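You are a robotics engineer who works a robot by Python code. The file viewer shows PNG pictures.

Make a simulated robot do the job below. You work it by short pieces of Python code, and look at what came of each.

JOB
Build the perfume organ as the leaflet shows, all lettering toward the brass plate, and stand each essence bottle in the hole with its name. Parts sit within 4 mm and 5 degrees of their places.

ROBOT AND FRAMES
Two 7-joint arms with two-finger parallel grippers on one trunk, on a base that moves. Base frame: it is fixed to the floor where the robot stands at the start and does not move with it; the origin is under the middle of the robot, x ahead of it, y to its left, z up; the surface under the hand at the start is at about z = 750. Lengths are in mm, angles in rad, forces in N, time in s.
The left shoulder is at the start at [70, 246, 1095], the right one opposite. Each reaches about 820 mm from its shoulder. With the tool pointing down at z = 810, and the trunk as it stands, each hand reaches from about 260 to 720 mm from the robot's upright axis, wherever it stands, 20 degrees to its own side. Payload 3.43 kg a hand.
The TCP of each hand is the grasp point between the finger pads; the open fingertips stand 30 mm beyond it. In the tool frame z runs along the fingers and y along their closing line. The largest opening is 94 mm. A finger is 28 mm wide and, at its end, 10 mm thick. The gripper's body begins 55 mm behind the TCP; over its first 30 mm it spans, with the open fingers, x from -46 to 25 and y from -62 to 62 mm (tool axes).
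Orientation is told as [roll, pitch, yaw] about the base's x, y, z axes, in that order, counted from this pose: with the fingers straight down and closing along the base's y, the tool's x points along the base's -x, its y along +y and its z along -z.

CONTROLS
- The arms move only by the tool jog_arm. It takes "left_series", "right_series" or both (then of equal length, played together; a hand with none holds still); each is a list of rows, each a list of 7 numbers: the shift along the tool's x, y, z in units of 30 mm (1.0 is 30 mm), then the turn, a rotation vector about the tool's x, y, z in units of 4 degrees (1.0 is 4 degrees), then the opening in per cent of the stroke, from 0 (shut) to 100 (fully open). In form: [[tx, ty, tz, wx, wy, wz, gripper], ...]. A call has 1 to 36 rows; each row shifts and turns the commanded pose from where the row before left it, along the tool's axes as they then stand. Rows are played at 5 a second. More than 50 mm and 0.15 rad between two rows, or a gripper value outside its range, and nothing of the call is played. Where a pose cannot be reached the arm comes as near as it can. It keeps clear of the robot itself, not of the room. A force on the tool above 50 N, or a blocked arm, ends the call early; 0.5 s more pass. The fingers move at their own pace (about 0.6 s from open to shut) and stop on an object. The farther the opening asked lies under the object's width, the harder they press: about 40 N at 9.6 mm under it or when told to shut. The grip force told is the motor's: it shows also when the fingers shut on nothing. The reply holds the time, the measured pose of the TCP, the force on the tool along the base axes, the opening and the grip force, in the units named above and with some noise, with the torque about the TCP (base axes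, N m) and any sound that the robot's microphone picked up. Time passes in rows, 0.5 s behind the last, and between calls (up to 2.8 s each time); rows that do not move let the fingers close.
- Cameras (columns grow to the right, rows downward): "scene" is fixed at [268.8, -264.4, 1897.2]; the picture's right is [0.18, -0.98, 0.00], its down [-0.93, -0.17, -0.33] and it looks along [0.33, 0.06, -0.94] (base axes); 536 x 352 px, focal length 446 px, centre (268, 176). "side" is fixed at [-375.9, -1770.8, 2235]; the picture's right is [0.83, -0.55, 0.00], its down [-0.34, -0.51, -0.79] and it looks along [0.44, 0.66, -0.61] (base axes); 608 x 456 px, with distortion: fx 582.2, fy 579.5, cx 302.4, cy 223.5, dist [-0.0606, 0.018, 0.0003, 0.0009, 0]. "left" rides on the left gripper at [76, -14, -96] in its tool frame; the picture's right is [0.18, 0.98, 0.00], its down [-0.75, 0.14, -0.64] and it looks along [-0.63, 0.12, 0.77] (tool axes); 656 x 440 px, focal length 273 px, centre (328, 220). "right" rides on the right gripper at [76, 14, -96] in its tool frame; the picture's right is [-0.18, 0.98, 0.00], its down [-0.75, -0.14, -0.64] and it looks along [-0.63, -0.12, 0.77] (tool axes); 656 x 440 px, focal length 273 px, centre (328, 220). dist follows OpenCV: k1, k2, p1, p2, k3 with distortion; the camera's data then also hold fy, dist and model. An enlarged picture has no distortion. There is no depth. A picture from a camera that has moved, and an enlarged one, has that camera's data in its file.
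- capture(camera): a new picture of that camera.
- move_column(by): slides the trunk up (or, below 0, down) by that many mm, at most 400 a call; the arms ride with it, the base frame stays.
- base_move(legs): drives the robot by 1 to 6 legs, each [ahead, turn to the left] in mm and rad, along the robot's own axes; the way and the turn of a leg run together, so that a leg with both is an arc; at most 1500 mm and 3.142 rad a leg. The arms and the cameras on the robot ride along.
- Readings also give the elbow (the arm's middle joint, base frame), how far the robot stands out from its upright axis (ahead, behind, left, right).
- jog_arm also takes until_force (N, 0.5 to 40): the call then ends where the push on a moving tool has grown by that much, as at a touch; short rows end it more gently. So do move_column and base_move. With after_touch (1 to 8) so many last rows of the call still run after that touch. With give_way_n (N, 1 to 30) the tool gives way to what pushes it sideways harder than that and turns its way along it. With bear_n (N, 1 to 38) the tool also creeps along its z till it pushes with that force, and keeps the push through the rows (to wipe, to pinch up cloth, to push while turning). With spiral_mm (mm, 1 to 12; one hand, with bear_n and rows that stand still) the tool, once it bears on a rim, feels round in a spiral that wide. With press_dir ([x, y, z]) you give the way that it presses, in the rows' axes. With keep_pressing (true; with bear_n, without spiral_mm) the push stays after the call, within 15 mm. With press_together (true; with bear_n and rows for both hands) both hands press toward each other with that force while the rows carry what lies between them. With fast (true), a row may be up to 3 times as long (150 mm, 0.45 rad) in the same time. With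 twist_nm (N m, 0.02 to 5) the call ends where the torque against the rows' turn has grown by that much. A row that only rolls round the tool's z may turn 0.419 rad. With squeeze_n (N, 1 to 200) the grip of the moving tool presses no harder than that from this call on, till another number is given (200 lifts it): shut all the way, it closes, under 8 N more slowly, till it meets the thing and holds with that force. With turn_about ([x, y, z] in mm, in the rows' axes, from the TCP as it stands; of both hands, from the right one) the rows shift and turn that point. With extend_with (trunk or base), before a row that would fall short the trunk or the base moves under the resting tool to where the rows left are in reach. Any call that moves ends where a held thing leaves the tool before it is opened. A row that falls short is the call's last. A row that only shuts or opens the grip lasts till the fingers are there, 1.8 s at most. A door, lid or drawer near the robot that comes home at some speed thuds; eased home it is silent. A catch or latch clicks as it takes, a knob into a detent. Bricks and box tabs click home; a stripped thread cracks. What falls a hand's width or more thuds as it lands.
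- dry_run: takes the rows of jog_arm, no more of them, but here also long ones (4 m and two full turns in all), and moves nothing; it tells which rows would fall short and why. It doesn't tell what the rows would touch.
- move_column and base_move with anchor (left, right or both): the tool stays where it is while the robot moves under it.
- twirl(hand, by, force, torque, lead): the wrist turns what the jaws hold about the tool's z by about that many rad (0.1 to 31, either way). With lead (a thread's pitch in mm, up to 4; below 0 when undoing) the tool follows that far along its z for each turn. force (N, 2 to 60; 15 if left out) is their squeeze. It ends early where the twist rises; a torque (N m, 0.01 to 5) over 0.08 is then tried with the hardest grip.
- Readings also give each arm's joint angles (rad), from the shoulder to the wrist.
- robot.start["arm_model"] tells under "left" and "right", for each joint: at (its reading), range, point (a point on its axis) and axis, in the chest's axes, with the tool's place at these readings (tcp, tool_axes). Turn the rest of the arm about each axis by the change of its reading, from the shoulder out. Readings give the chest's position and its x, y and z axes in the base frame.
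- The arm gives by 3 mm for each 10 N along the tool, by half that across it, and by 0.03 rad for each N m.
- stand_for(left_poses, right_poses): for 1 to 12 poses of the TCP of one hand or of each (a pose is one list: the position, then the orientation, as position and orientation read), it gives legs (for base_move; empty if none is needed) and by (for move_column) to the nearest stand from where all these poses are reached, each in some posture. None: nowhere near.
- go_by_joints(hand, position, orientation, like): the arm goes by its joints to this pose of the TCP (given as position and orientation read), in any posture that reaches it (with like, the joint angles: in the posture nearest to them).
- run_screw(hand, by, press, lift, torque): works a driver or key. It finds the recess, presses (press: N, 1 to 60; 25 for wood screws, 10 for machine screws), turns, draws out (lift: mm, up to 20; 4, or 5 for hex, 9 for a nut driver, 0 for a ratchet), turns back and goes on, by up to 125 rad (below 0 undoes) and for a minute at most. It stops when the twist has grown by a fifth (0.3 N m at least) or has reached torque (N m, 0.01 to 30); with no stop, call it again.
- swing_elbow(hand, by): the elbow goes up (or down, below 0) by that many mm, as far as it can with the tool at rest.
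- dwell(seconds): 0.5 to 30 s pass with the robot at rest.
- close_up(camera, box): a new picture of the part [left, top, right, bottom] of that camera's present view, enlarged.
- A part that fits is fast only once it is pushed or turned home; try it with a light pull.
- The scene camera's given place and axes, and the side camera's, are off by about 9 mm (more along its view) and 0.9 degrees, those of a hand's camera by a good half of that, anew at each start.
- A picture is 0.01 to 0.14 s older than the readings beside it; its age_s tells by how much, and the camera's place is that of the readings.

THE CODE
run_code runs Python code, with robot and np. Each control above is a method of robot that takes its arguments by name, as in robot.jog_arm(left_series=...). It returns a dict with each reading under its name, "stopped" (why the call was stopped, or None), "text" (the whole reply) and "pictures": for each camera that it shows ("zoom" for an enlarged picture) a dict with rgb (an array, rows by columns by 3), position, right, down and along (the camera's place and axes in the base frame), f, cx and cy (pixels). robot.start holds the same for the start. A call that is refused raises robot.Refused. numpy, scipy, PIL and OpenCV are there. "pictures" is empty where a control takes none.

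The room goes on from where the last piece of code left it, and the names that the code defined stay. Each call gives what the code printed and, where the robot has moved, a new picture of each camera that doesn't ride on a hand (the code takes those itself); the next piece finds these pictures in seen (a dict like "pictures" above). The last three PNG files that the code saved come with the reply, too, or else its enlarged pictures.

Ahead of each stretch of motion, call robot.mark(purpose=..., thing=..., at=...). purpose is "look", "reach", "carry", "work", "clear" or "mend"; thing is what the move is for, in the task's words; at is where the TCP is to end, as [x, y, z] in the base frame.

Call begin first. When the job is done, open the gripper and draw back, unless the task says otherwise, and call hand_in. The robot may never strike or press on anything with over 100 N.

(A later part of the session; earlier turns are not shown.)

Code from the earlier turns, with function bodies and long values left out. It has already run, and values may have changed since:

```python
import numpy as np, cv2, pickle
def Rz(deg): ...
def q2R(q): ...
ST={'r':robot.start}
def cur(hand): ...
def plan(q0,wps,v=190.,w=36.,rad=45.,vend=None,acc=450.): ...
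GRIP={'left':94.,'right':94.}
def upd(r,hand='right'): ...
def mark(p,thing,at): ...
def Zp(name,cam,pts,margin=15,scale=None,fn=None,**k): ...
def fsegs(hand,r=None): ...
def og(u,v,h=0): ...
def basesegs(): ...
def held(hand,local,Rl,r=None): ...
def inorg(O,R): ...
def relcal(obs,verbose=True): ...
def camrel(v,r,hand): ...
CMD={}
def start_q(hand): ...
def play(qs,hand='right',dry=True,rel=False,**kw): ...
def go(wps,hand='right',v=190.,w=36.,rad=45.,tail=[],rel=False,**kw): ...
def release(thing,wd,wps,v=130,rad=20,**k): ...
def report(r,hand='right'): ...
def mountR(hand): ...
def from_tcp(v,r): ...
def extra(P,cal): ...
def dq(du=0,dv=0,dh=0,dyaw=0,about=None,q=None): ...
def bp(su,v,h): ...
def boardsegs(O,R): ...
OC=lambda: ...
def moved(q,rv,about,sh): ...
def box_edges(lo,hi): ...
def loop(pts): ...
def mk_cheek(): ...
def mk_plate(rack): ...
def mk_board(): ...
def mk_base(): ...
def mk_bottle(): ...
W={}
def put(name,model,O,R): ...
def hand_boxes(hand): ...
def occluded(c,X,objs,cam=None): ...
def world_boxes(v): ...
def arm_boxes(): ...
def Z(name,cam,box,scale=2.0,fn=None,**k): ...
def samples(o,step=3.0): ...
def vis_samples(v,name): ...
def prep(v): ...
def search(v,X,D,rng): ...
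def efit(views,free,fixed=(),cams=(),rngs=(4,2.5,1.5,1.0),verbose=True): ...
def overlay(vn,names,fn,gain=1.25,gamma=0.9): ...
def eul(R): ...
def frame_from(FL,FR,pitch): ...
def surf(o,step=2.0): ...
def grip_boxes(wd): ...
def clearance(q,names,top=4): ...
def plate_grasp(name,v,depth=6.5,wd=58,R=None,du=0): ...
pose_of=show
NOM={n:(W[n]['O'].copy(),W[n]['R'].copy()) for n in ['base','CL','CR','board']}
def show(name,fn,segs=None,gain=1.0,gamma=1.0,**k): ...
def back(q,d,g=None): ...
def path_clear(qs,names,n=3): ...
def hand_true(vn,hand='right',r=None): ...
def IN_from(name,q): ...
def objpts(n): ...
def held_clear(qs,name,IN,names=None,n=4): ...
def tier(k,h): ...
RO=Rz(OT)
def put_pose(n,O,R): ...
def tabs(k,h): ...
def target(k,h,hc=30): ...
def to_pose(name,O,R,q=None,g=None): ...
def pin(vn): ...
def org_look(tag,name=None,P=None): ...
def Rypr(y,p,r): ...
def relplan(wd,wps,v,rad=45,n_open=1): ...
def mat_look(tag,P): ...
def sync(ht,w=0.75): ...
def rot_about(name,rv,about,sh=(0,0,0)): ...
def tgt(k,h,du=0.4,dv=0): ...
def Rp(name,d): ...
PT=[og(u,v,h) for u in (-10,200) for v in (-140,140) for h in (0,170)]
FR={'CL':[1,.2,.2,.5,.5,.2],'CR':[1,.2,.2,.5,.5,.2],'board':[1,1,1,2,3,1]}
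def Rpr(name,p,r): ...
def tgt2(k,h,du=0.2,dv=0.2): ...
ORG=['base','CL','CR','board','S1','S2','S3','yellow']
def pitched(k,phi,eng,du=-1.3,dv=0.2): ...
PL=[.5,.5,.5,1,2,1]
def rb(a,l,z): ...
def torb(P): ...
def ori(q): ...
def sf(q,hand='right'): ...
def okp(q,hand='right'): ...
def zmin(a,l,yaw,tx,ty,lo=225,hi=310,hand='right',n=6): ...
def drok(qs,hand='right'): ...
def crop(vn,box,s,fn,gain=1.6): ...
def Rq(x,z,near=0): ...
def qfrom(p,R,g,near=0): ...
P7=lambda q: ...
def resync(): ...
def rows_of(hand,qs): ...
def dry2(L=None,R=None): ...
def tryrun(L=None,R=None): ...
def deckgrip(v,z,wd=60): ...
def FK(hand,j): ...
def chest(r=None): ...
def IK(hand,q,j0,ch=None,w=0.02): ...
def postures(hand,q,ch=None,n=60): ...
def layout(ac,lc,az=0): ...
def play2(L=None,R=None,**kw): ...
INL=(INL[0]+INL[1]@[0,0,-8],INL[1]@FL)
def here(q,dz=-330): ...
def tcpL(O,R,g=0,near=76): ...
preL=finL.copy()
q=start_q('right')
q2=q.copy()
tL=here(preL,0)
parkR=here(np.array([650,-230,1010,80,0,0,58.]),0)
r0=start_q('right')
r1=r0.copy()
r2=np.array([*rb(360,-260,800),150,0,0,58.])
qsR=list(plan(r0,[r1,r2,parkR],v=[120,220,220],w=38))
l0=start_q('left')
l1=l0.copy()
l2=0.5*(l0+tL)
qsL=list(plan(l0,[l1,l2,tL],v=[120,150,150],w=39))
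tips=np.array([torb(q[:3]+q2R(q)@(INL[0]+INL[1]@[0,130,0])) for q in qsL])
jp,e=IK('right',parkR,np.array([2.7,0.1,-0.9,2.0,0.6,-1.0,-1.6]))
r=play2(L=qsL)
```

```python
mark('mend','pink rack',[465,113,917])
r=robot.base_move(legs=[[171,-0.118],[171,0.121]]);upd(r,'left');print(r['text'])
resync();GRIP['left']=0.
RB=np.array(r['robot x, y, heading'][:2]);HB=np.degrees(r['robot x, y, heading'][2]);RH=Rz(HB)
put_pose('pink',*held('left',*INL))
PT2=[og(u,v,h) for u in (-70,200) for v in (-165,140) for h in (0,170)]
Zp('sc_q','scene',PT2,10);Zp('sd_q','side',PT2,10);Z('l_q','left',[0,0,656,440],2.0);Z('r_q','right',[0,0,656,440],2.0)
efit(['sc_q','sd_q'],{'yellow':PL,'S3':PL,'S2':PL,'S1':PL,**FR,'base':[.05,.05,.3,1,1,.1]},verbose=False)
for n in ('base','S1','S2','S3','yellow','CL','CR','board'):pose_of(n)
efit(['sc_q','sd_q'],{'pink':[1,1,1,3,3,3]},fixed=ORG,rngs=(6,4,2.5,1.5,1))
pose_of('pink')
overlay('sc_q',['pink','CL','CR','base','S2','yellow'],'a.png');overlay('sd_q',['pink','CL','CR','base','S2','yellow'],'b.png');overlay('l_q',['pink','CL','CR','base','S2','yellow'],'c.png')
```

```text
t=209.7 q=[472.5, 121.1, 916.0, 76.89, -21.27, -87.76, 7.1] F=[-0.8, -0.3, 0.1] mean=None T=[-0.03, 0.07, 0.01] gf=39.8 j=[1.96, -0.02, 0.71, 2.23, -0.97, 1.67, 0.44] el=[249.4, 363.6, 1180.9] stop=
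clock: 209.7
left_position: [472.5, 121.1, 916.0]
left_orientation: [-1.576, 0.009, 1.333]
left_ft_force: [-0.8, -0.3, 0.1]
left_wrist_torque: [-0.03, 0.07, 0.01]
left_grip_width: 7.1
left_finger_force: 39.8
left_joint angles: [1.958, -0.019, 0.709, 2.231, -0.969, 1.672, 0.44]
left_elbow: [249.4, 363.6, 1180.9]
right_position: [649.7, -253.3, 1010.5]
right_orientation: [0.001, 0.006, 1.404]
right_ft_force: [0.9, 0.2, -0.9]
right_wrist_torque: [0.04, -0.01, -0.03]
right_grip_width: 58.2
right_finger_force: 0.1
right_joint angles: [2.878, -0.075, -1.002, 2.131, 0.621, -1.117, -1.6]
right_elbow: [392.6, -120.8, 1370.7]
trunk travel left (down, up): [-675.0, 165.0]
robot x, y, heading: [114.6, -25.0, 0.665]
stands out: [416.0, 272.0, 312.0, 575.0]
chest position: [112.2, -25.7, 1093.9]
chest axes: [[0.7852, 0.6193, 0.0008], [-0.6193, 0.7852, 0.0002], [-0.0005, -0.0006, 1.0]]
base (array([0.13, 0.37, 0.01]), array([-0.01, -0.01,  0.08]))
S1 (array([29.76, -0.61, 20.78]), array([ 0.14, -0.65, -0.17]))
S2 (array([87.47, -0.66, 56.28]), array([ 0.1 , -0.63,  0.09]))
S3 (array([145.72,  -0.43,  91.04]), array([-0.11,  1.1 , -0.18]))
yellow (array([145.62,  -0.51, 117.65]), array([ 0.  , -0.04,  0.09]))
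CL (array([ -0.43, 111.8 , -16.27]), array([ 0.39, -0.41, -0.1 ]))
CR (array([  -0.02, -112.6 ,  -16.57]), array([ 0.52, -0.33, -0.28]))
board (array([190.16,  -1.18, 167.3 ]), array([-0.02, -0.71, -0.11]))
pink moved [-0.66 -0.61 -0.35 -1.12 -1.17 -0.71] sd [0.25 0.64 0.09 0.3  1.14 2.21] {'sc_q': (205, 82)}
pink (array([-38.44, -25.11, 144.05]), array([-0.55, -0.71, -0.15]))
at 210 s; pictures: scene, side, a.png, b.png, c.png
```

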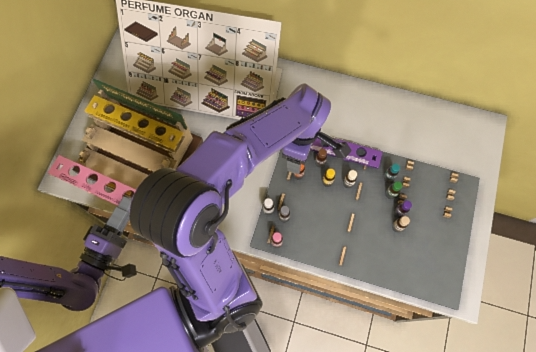

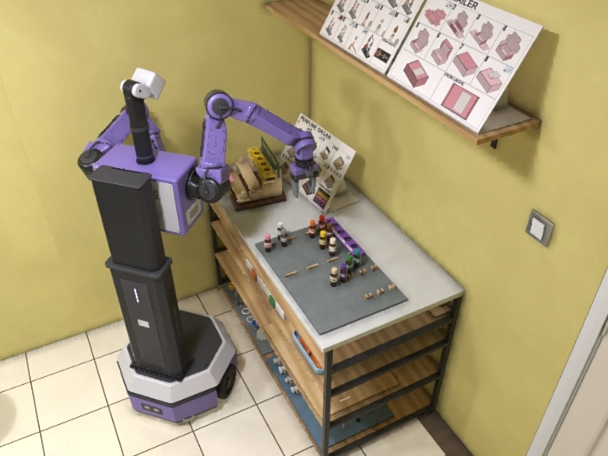

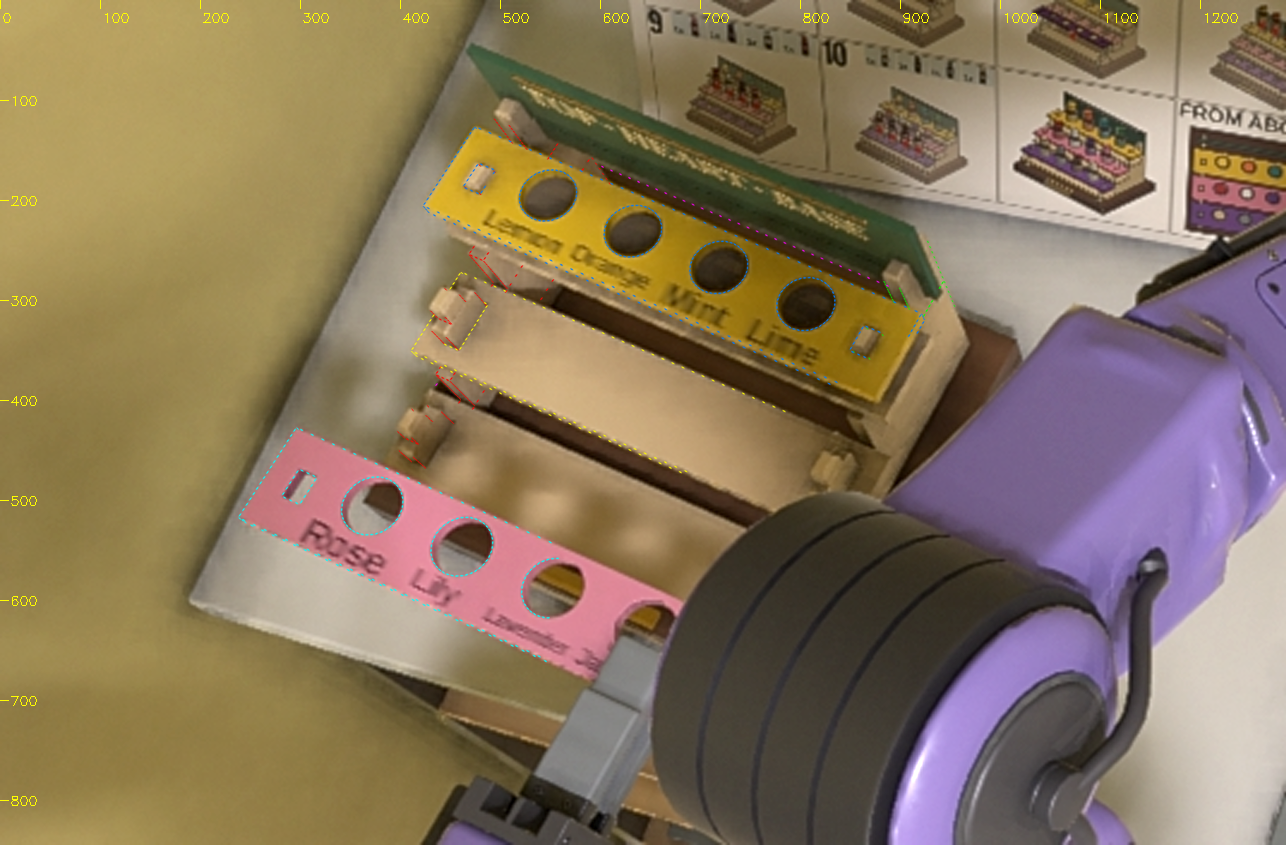

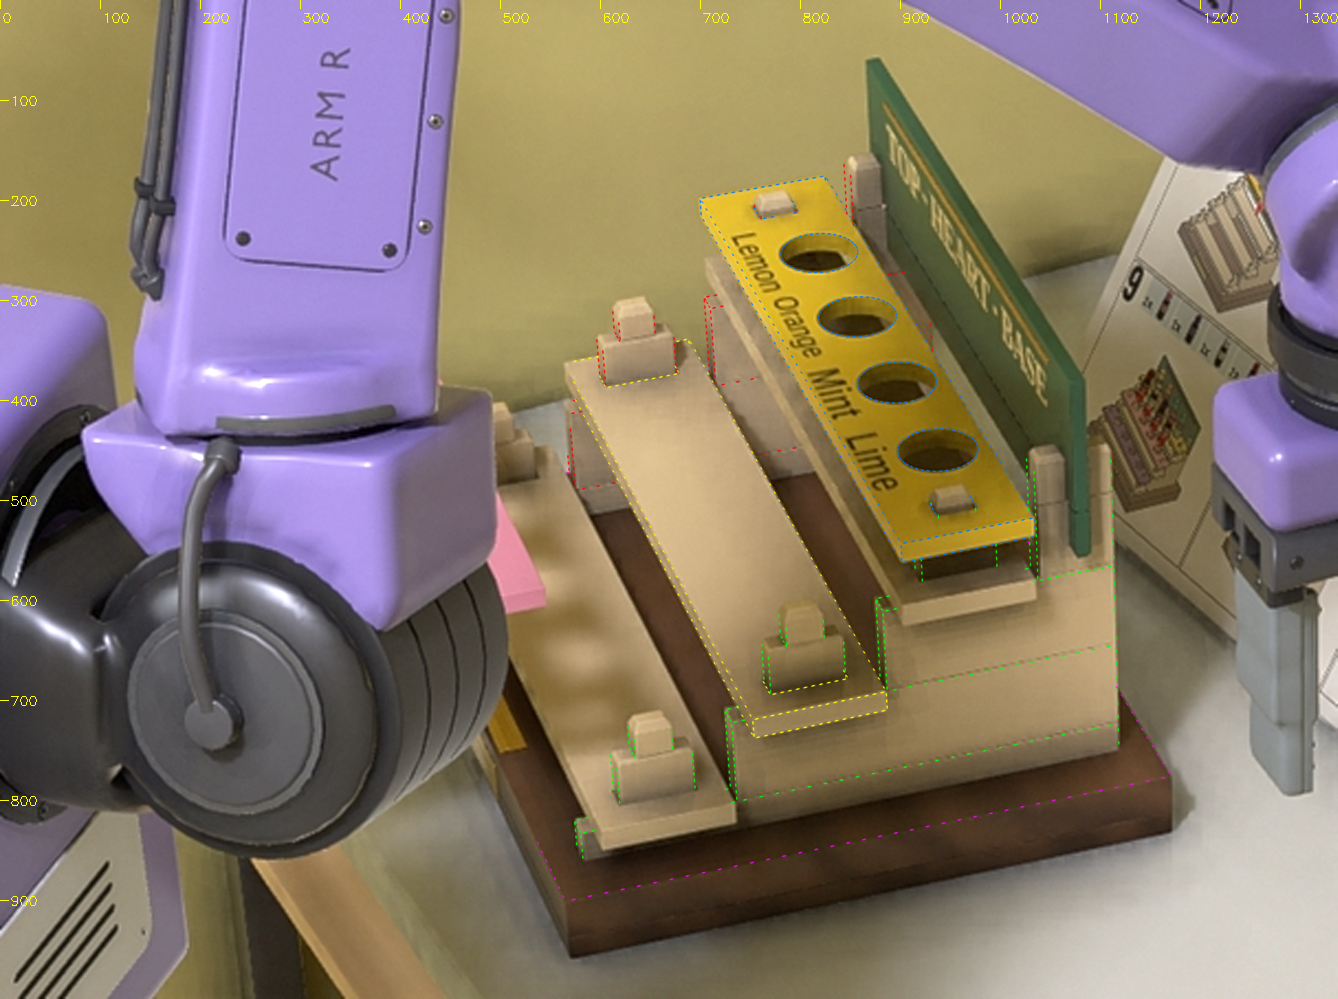

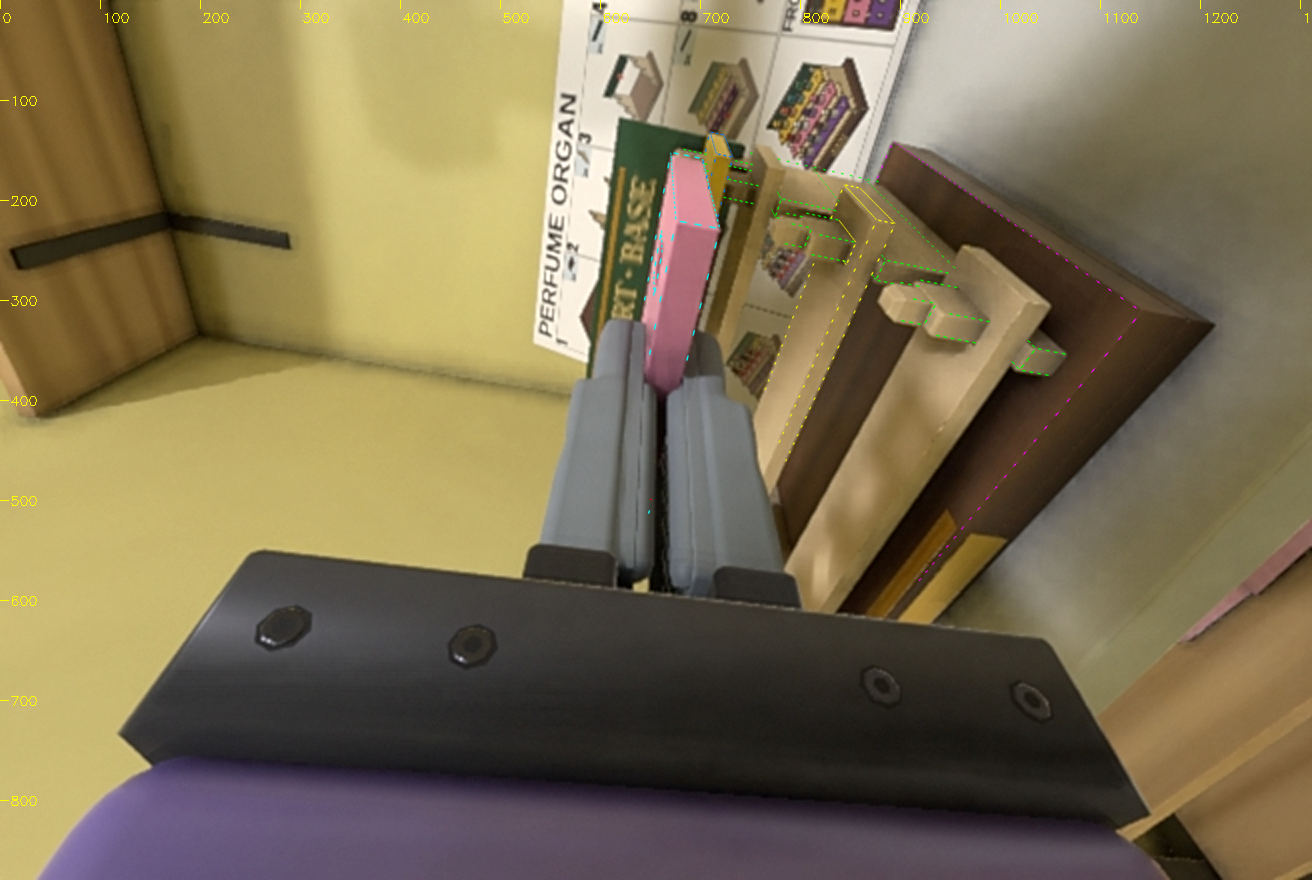

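```python
put_pose('base',*NOM['base'])
efit(['sc_q','l_q'],{'pink':[1,1,1,2,2,2]},fixed=ORG,cams=('l_q',),rngs=(4,2.5,1.5,1))
htL=hand_true('l_q','left');print(htL.round(1),cur('left').round(1))
INL=IN_from('pink',htL);print(INL[0].round(1),INL[1].round(3))
CMD['left']=np.r_[(0.5*htL+0.5*cur('left'))[:6],0]
O_,R_=tgt2(1,41.8+8+11)
hovL=tcpL(O_+RO@[-1.5,0,0],R_);midL=hovL.copy();midL[:3]+=RO@[-45,0,18]
qsL=list(plan(start_q('left'),[midL,hovL],v=[130,80]))
qq=[np.r_[q[:6],8] for q in qsL]
print(len(qsL),held_clear(qsL,'pink',INL,n=4),path_clear(qq,ORG,3))
fin=tcpL(*tgt2(1,35));print(clearance(np.r_[fin[:6],16],ORG),tryrun(L=qsL+[fin,back(fin,60)]))
j=np.array(ST['r']['left_joint angles'])
for q in qsL+[fin]: j,e=IK('left',q,j)
c_,Rc_=chest();print('elbow guess',(c_+Rc_@FK('left',j)[2][3]).round(0),j.round(2))
mark('carry','pink rack',fin[:3])
r=play2(L=qsL)
def lookL(tag,name,P=PT2):
    put_pose(name,*held('left',*INL))
    Zp('sc'+tag,'scene',P,10);Zp('sd'+tag,'side',P,10);Z('l'+tag,'left',[0,0,656,440],2.0)
    return ['l'+tag,'sd'+tag,'sc'+tag]
vs=lookL('_hq','pink',PT);pose_of('pink')
efit(vs,{'pink':[1,1,1,2,2,2]},fixed=ORG,cams=(vs[0],),rngs=(6,4,2.5,1.5,1))
pose_of('pink');print(inorg(*tgt2(1,35)))
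overlay(vs[0],['pink','CL','CR','base','S2','yellow'],'a.png');overlay(vs[1],['pink','CL','CR','base','S2','yellow'],'b.png');overlay(vs[2],['pink','CL','CR','base','S2','yellow'],'c.png')
```

```text
pink moved [ 0.12 -0.2   0.03  0.08  0.28 -0.64] sd [0.11 0.32 0.09 0.12 0.26 0.37] {'sc_q': (203, 84), 'l_q': (74, 70)}
 cam left [ 0.02 -0.02 -0.12] [ 0.5 -0.1 -0.7]
[473.1 120.8 915.4  76.7 -21.5 -87.7   7.1] [472.5 121.1 916.   76.9 -21.3 -87.8   7.1]
[-83.3  -4.   30.2] [[ 0.004 -1.     0.001]
 [-0.01  -0.001 -1.   ]
 [ 1.     0.004 -0.01 ]]
8 [(10.1, 'yellow', 7), (10.3, 'CL', 7), (10.7, 'CR', 7), (12.4, 'S3', 7)] [((12.1, 'CR', 'tip+'), 7), ((13.6, 'CR', 'tip+'), 6), ((23.1, 'CR', 'tip+'), 5)]
[(2.4, 'S2', 'fin+'), (4.0, 'S2', 'tip+'), (7.3, 'S1', 'body'), (9.7, 'CR', 'fin+')] every row is in reach
elbow guess [ 282.  324. 1115.] [ 1.73 -0.2   0.7   1.64 -0.86  1.31  0.69]
t=212.2 q=[597.4, 113.9, 879.1, 76.77, -20.92, -86.66, 7.1] F=[-0.3, -1.2, -1.4] mean=None T=[-0.05, 0.06, 0.02] gf=40.0 j=[1.8, -0.18, 0.74, 1.71, -0.82, 1.29, 0.68] el=[276.6, 331.1, 1137.2] stop=
   err [-1.95  0.08 -0.6   0.19 -0.1   0.28]
pink (array([ 83.81,  -1.71, 106.74]), array([-0.29,  0.25,  0.04]))
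pink moved [ 0.02  0.4  -0.11  2.69  0.61 -0.16] sd [0.04 0.24 0.05 0.07 0.13 0.12] {'l_hq': (73, 87), 'sd_hq': (324, 91), 'sc_hq': (255, 69)}
 cam left [ 0.05 -0.08 -0.08] [ 2.2  0.2 -0.4]
pink (array([ 86.5 ,  -1.11, 106.57]), array([-0.27,  0.65, -0.07]))
(array([87.07, -1.29, 82.1 ]), array([0.  , 0.  , 0.14]))
at 212 s; pictures: scene, side, a.png, b.png, c.png
```

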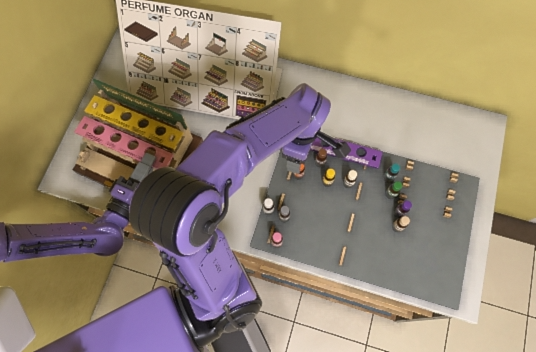

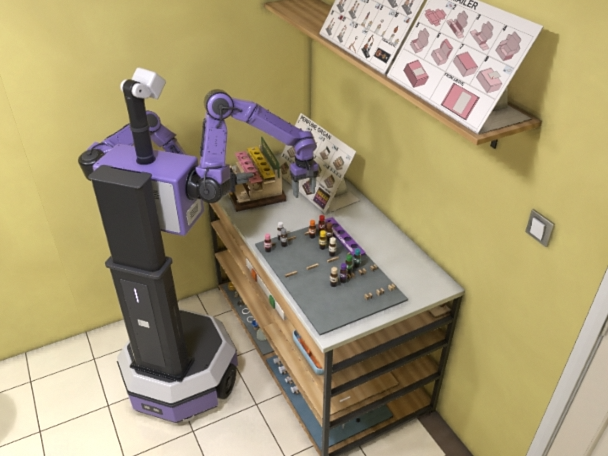

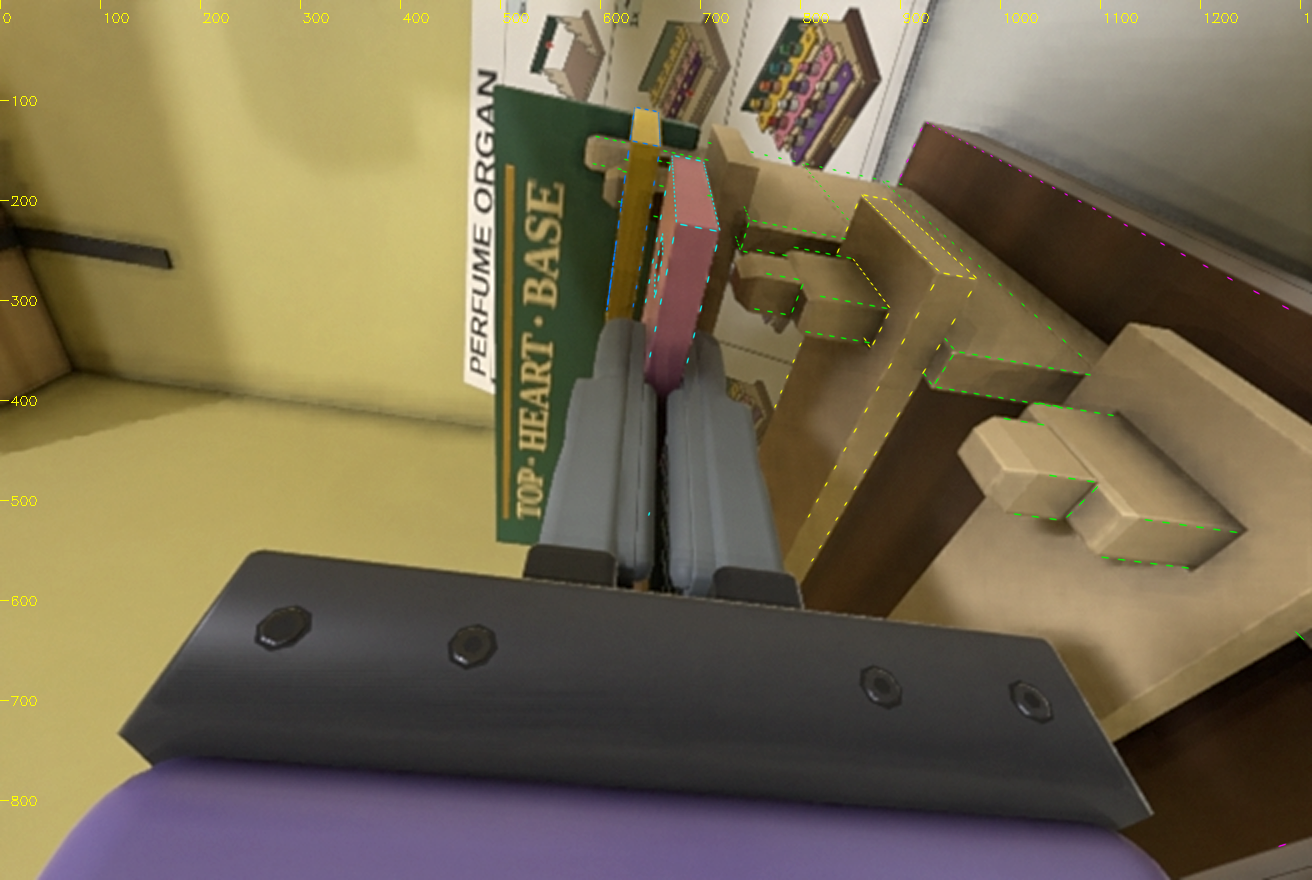

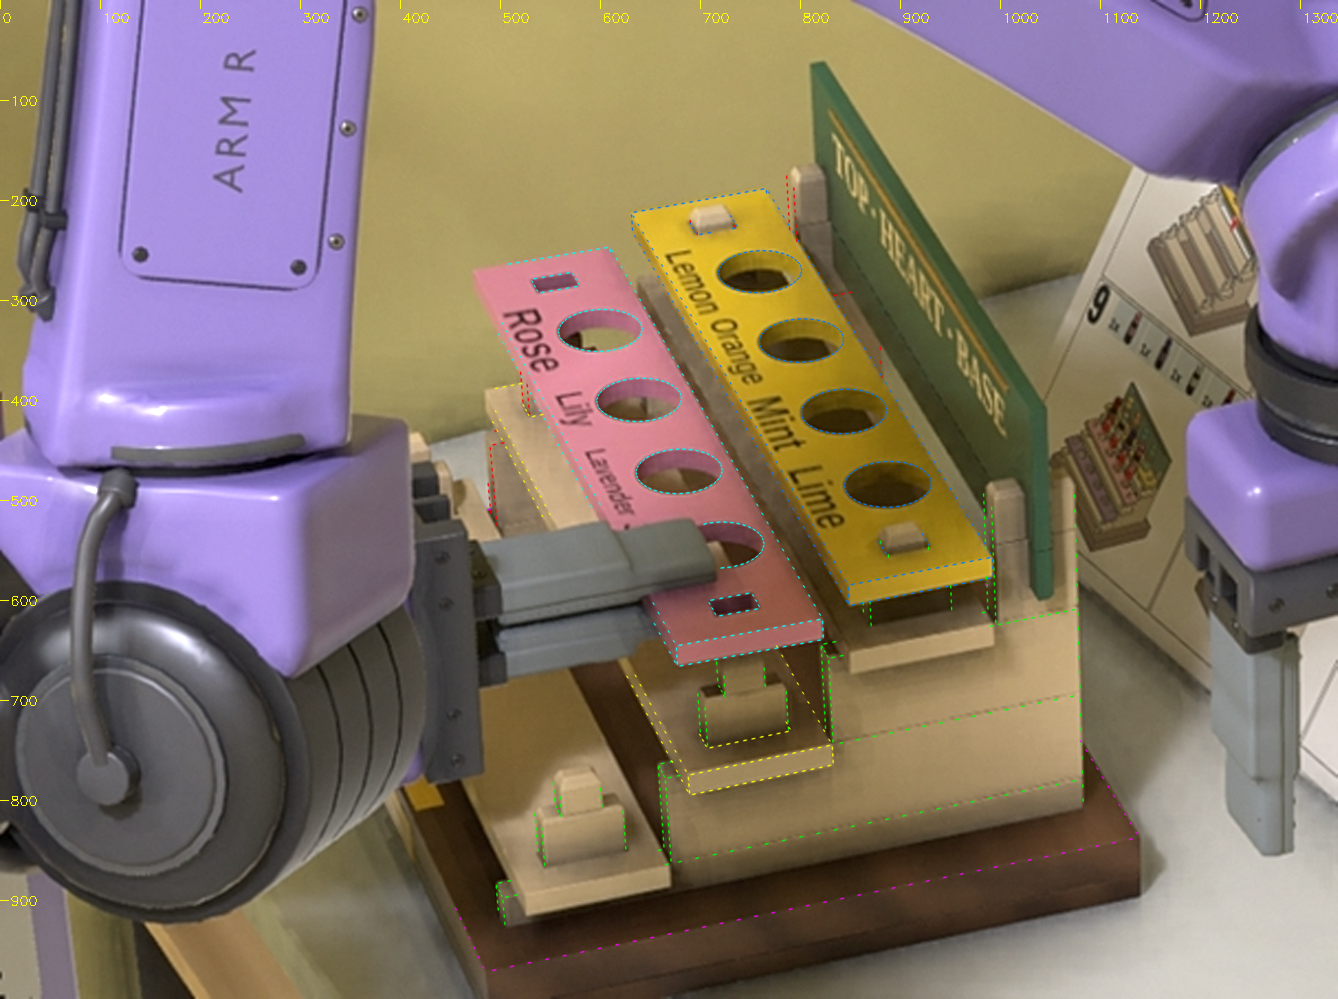

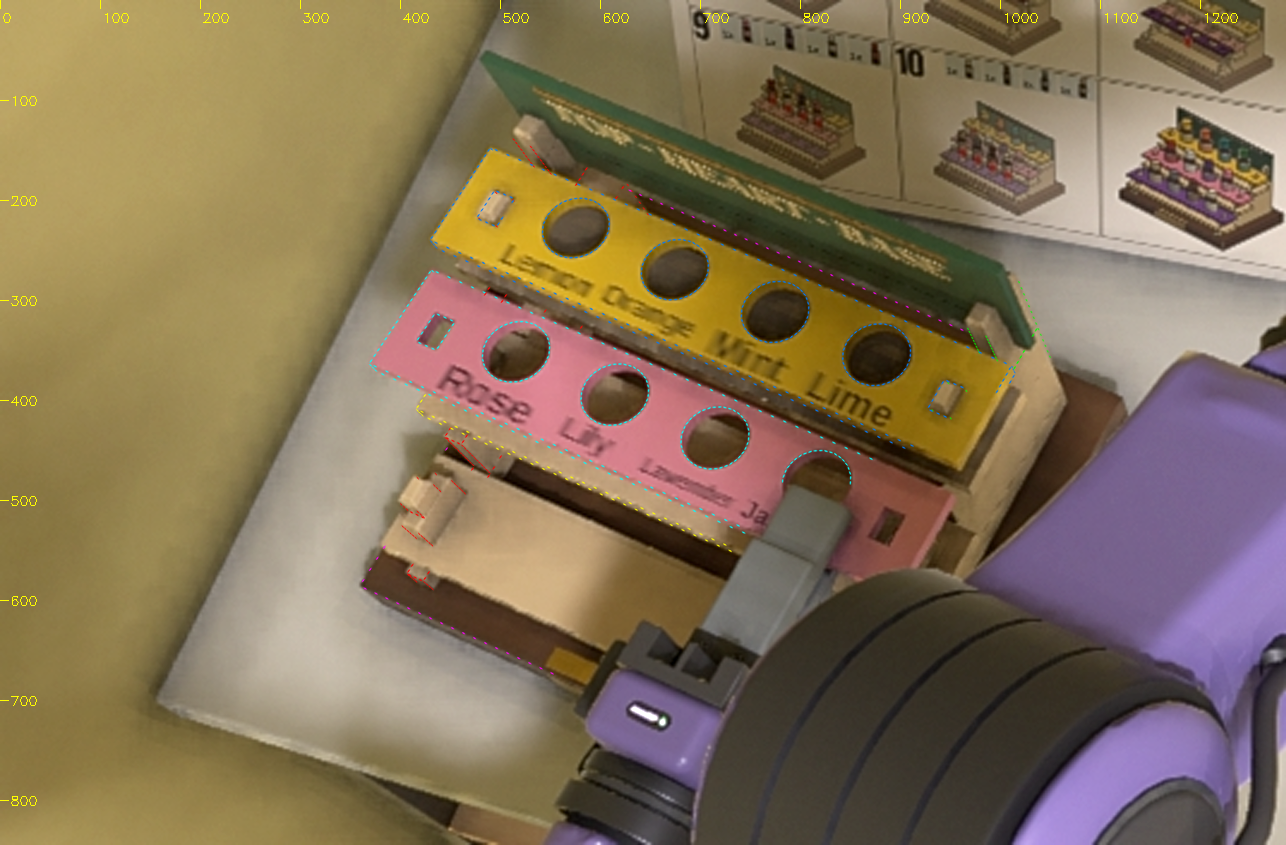

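```python
q0=start_q('left')
q1=to_pose('pink',*tgt2(1,54,du=0.4,dv=0.6),q=q0);q2=to_pose('pink',*tgt2(1,35.0,du=0.4,dv=0.6),q=q0)
print(q0.round(1),q1.round(1),q2.round(1))
r=play2(L=list(plan(q0,[q1,q2],v=[25,25],w=8,rad=2)),until_force=5);print(r['stopped'])
vs=lookL('_pq','pink',PT);pose_of('pink')
efit(vs,{'pink':[1,1,1,2,2,2],'yellow':PL,'S2':PL,**FR},fixed=('base','S1','S3'),cams=(vs[0],),rngs=(6,4,2.5,1.5,1),verbose=False)
for n in ('pink','S2','yellow','CL','CR','board'):pose_of(n)
overlay(vs[0],['pink','CL','CR','base','S2','yellow'],'a.png');overlay(vs[1],['pink','CL','CR','base','S2','yellow'],'b.png')
```

```text
[599.4 113.8 879.7  76.6 -20.8 -86.9   0. ] [600.4 113.7 873.5  76.5 -20.7 -87.7   0. ] [600.4 113.7 854.5  76.5 -20.7 -87.7   0. ]
t=213.9 q=[599.4, 113.7, 854.1, 76.72, -20.53, -87.76, 7.1] F=[0.6, -0.6, -0.5] mean=None T=[0.0, 0.01, -0.1] gf=40.6 j=[1.69, -0.16, 0.74, 1.65, -0.89, 1.3, 0.64] el=[277.5, 336.2, 1100.3] stop=
   err [-1.05  0.04 -0.39  0.19  0.13 -0.1 ]
None
pink (array([85.15, -1.25, 82.93]), array([ 0.17, -0.72,  0.45]))
pink (array([87.08,  0.51, 82.73]), array([ 0.15, -0.55,  0.33]))
S2 (array([87.46, -0.1 , 56.13]), array([ 0.04, -0.41,  0.11]))
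yellow (array([145.67,   0.04, 117.57]), array([0.03, 0.29, 0.11]))
CL (array([ -0.29, 111.9 , -16.26]), array([-0.02, -0.38, -0.17]))
CR (array([   0.13, -112.78,  -16.62]), array([-0.52, -0.06, -0.22]))
board (array([190.23,  -0.81, 167.55]), array([ 0.19, -0.54, -0.1 ]))
at 214 s; pictures: scene, side, a.png, b.png
```

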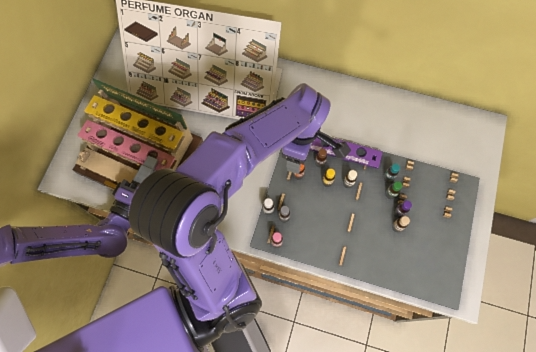

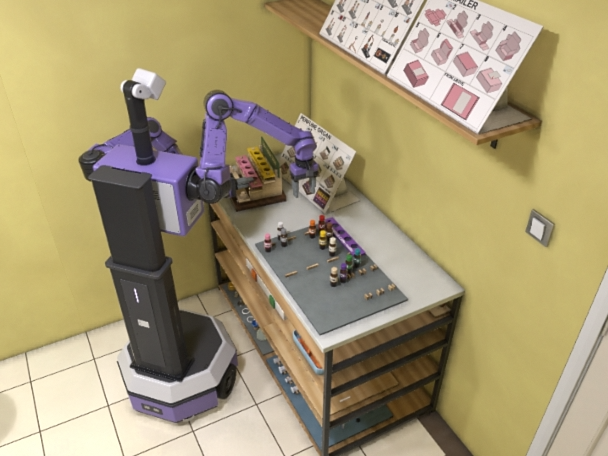

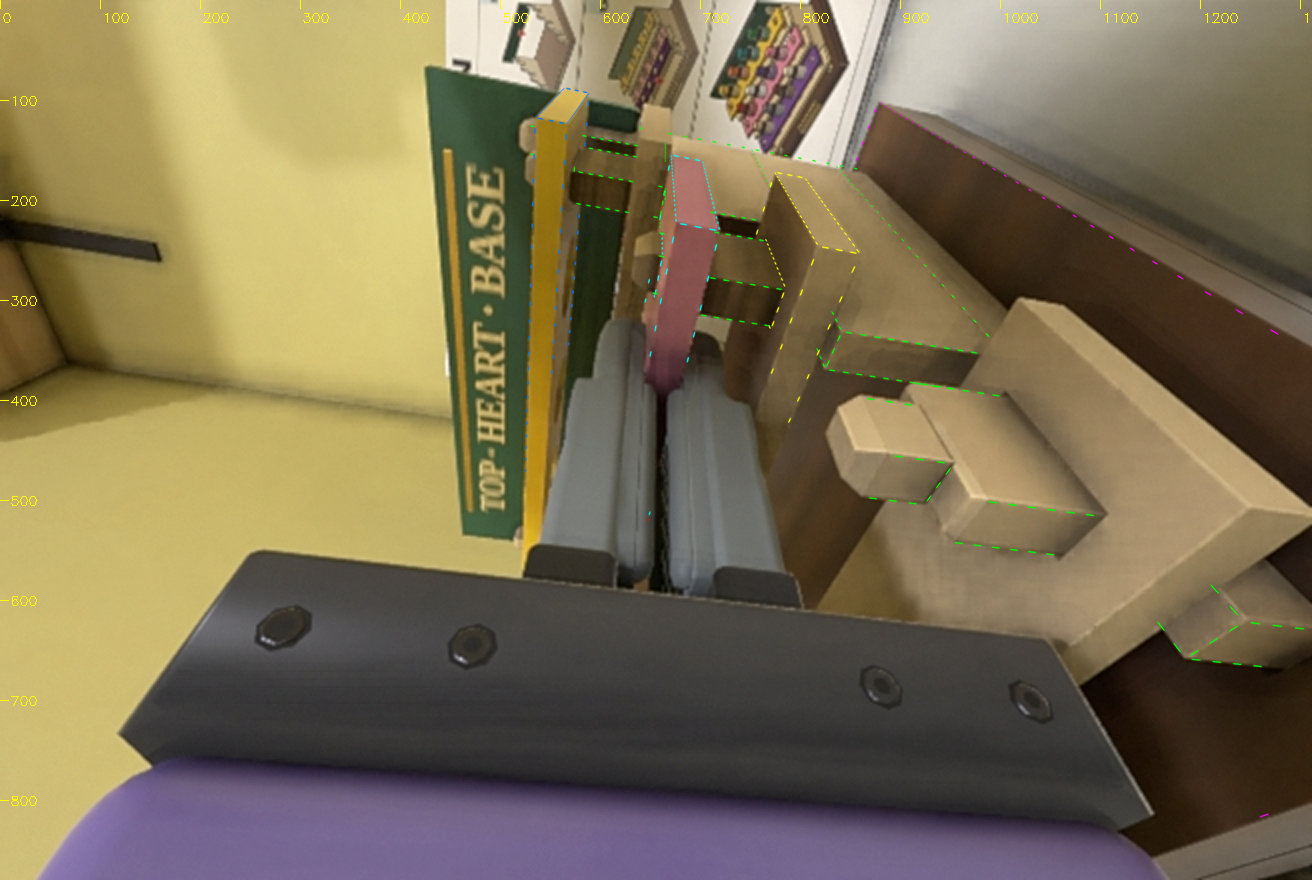

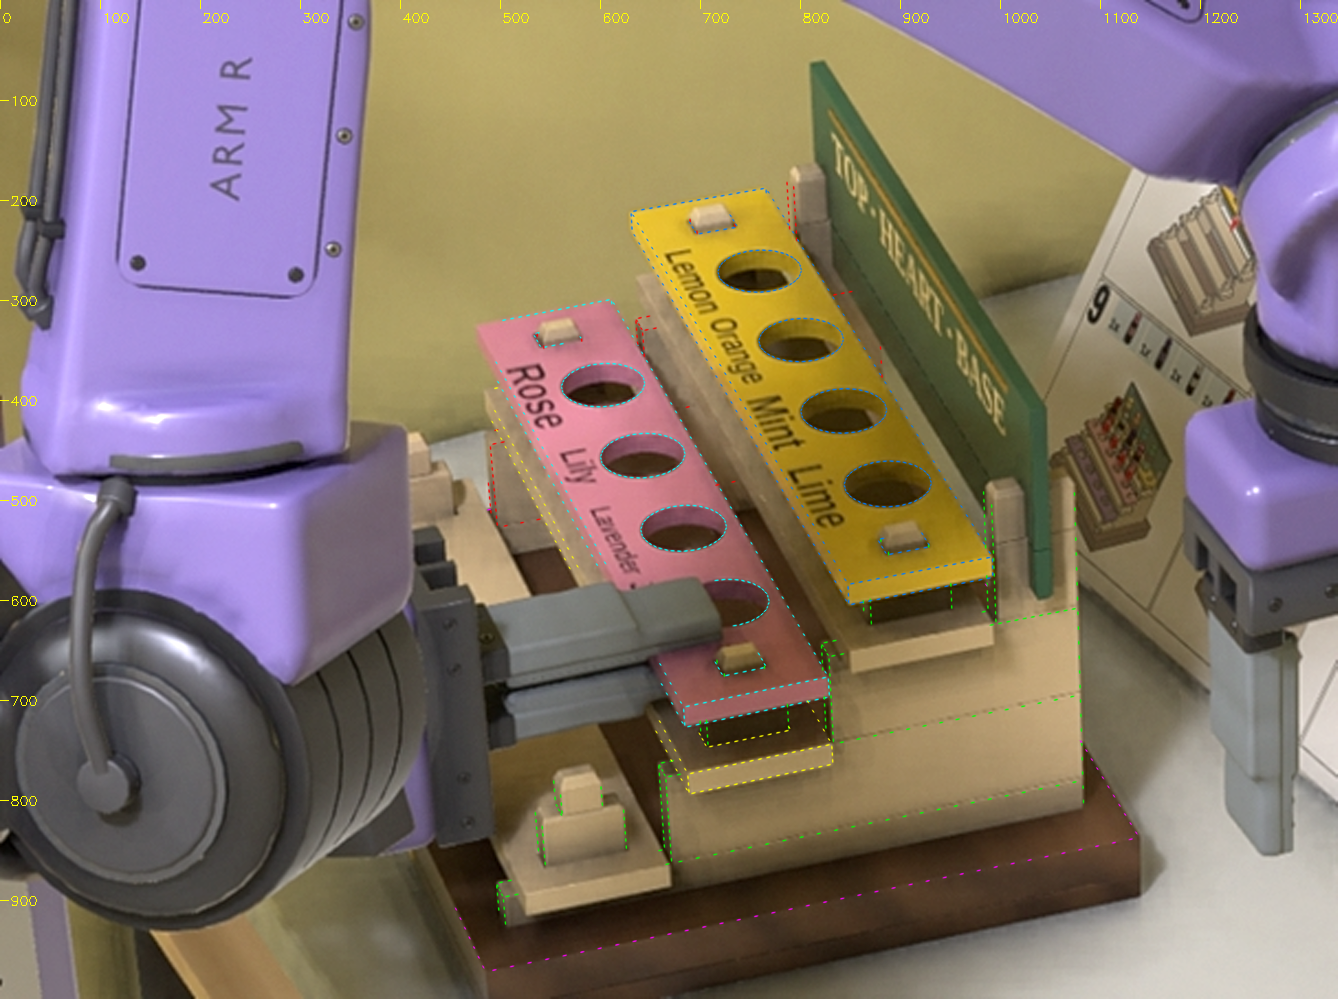

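```python
PU=[W['purple']['O']+np.array([x,y,z]) for x in (-70,50) for y in (-145,145) for z in (-20,60)]
MAT=[n for n in W if n not in ORG+['pink']]
ORG=ORG+['pink']
g=plate_grasp('purple',-12,depth=14,wd=58)
print(g.round(1),clearance(g,[n for n in MAT if n!='purple']))
qsR=list(plan(start_q('right'),[back(g,110),back(g,32)],v=[200,120]))
l0=start_q('left');l0[6]=15
l1=l0.copy();l1[:3]+=RO@[-50,0,0]
l2=l0.copy();l2[:3]=og(-75,-76,78);l2[6]=28
qsL=[l0,l0]+list(plan(l0,[l1,l2],v=[90,130],rad=20))
print(len(qsL),len(qsR),path_clear(qsL,[n for n in ORG if n!='pink'],3),path_clear(qsR,MAT,2),tryrun(L=qsL,R=qsR+[g]))
mark('clear','pink rack',l2[:3])
play2(L=qsL)
mark('reach','purple rack',g[:3])
play(qsR)
vs=mat_look('_u',PU)
efit(vs,{'purple':[.5,.5,.5,1,1,1]},fixed=('Lime','Mint','Vanilla','Lemon','Coffee','Rose','Orange'),cams=(vs[0],))
ht=hand_true(vs[0]);print(ht.round(1),cur('right').round(1),CMD['right'].round(1));print(W['purple']['O'].round(1),eul(W['purple']['R']))
overlay(vs[0],['purple','Coffee','Vanilla','Lemon'],'a.png');show(vs[1],'b.png',segs=fsegs('right'))
```

```text
[ 777.6 -354.9  793.8   83.4    0.    -0.2   58. ] [(7.8, 'Coffee', 'fin+'), (10.8, 'Coffee', 'body'), (11.5, 'Coffee', 'tip+'), (18.2, 'Coffee', 'box')]
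10 10 [((2.5, 'S2', 'fin+'), 0), ((2.5, 'S2', 'fin+'), 1), ((5.6, 'S2', 'tip+'), 2)] [((11.1, 'Coffee', 'fin+'), 8), ((11.1, 'Coffee', 'fin+'), 9)] every row is in reach
t=216.5 q=[472.8, 153.3, 851.6, 76.38, -20.8, -87.34, 27.0] F=[-0.6, -0.1, 0.4] mean=None T=[0.02, -0.01, -0.01] gf=0.0 j=[1.77, 0.04, 0.59, 2.1, -1.15, 1.65, 0.45] el=[245.8, 387.9, 1126.8] stop=
   err [-1.61 -0.34 -1.82 -0.16 -0.14  0.32]
t=219.7 q=[778.6, -352.6, 824.4, 83.19, 0.39, -0.1, 58.2] F=[-0.4, 0.2, 0.1] mean=None T=[-0.01, 0.01, -0.02] gf=0.0 j=[2.35, 0.61, -0.88, 1.5, 0.68, -0.9, -1.87] el=[572.5, -212.0, 1239.2] stop=
   err [ 1.07  2.3  -1.36 -0.16  0.38  0.06]
purple moved [ 0.02 -0.11 -0.06  0.27  0.02 -0.22] sd [0.07 0.28 0.07 0.11 0.1  0.13] {'r_u': (170, 94), 'sd_u': (214, 89), 'sc_u': (121, 95)}
 cam right [-0.16 -0.06  0.02] [-0.2 -0.4 -0.4]
[ 778.5 -353.3  823.8   83.2    0.2   -0.2   58.2] [ 778.6 -352.6  824.4   83.2    0.4   -0.1   58.2] [ 777.5 -354.9  825.8   83.4    0.    -0.2   58. ]
[ 779.3 -343.   777.5] [-6.7  -0.27  0.04]
at 220 s; pictures: scene, side, a.png, b.png
```

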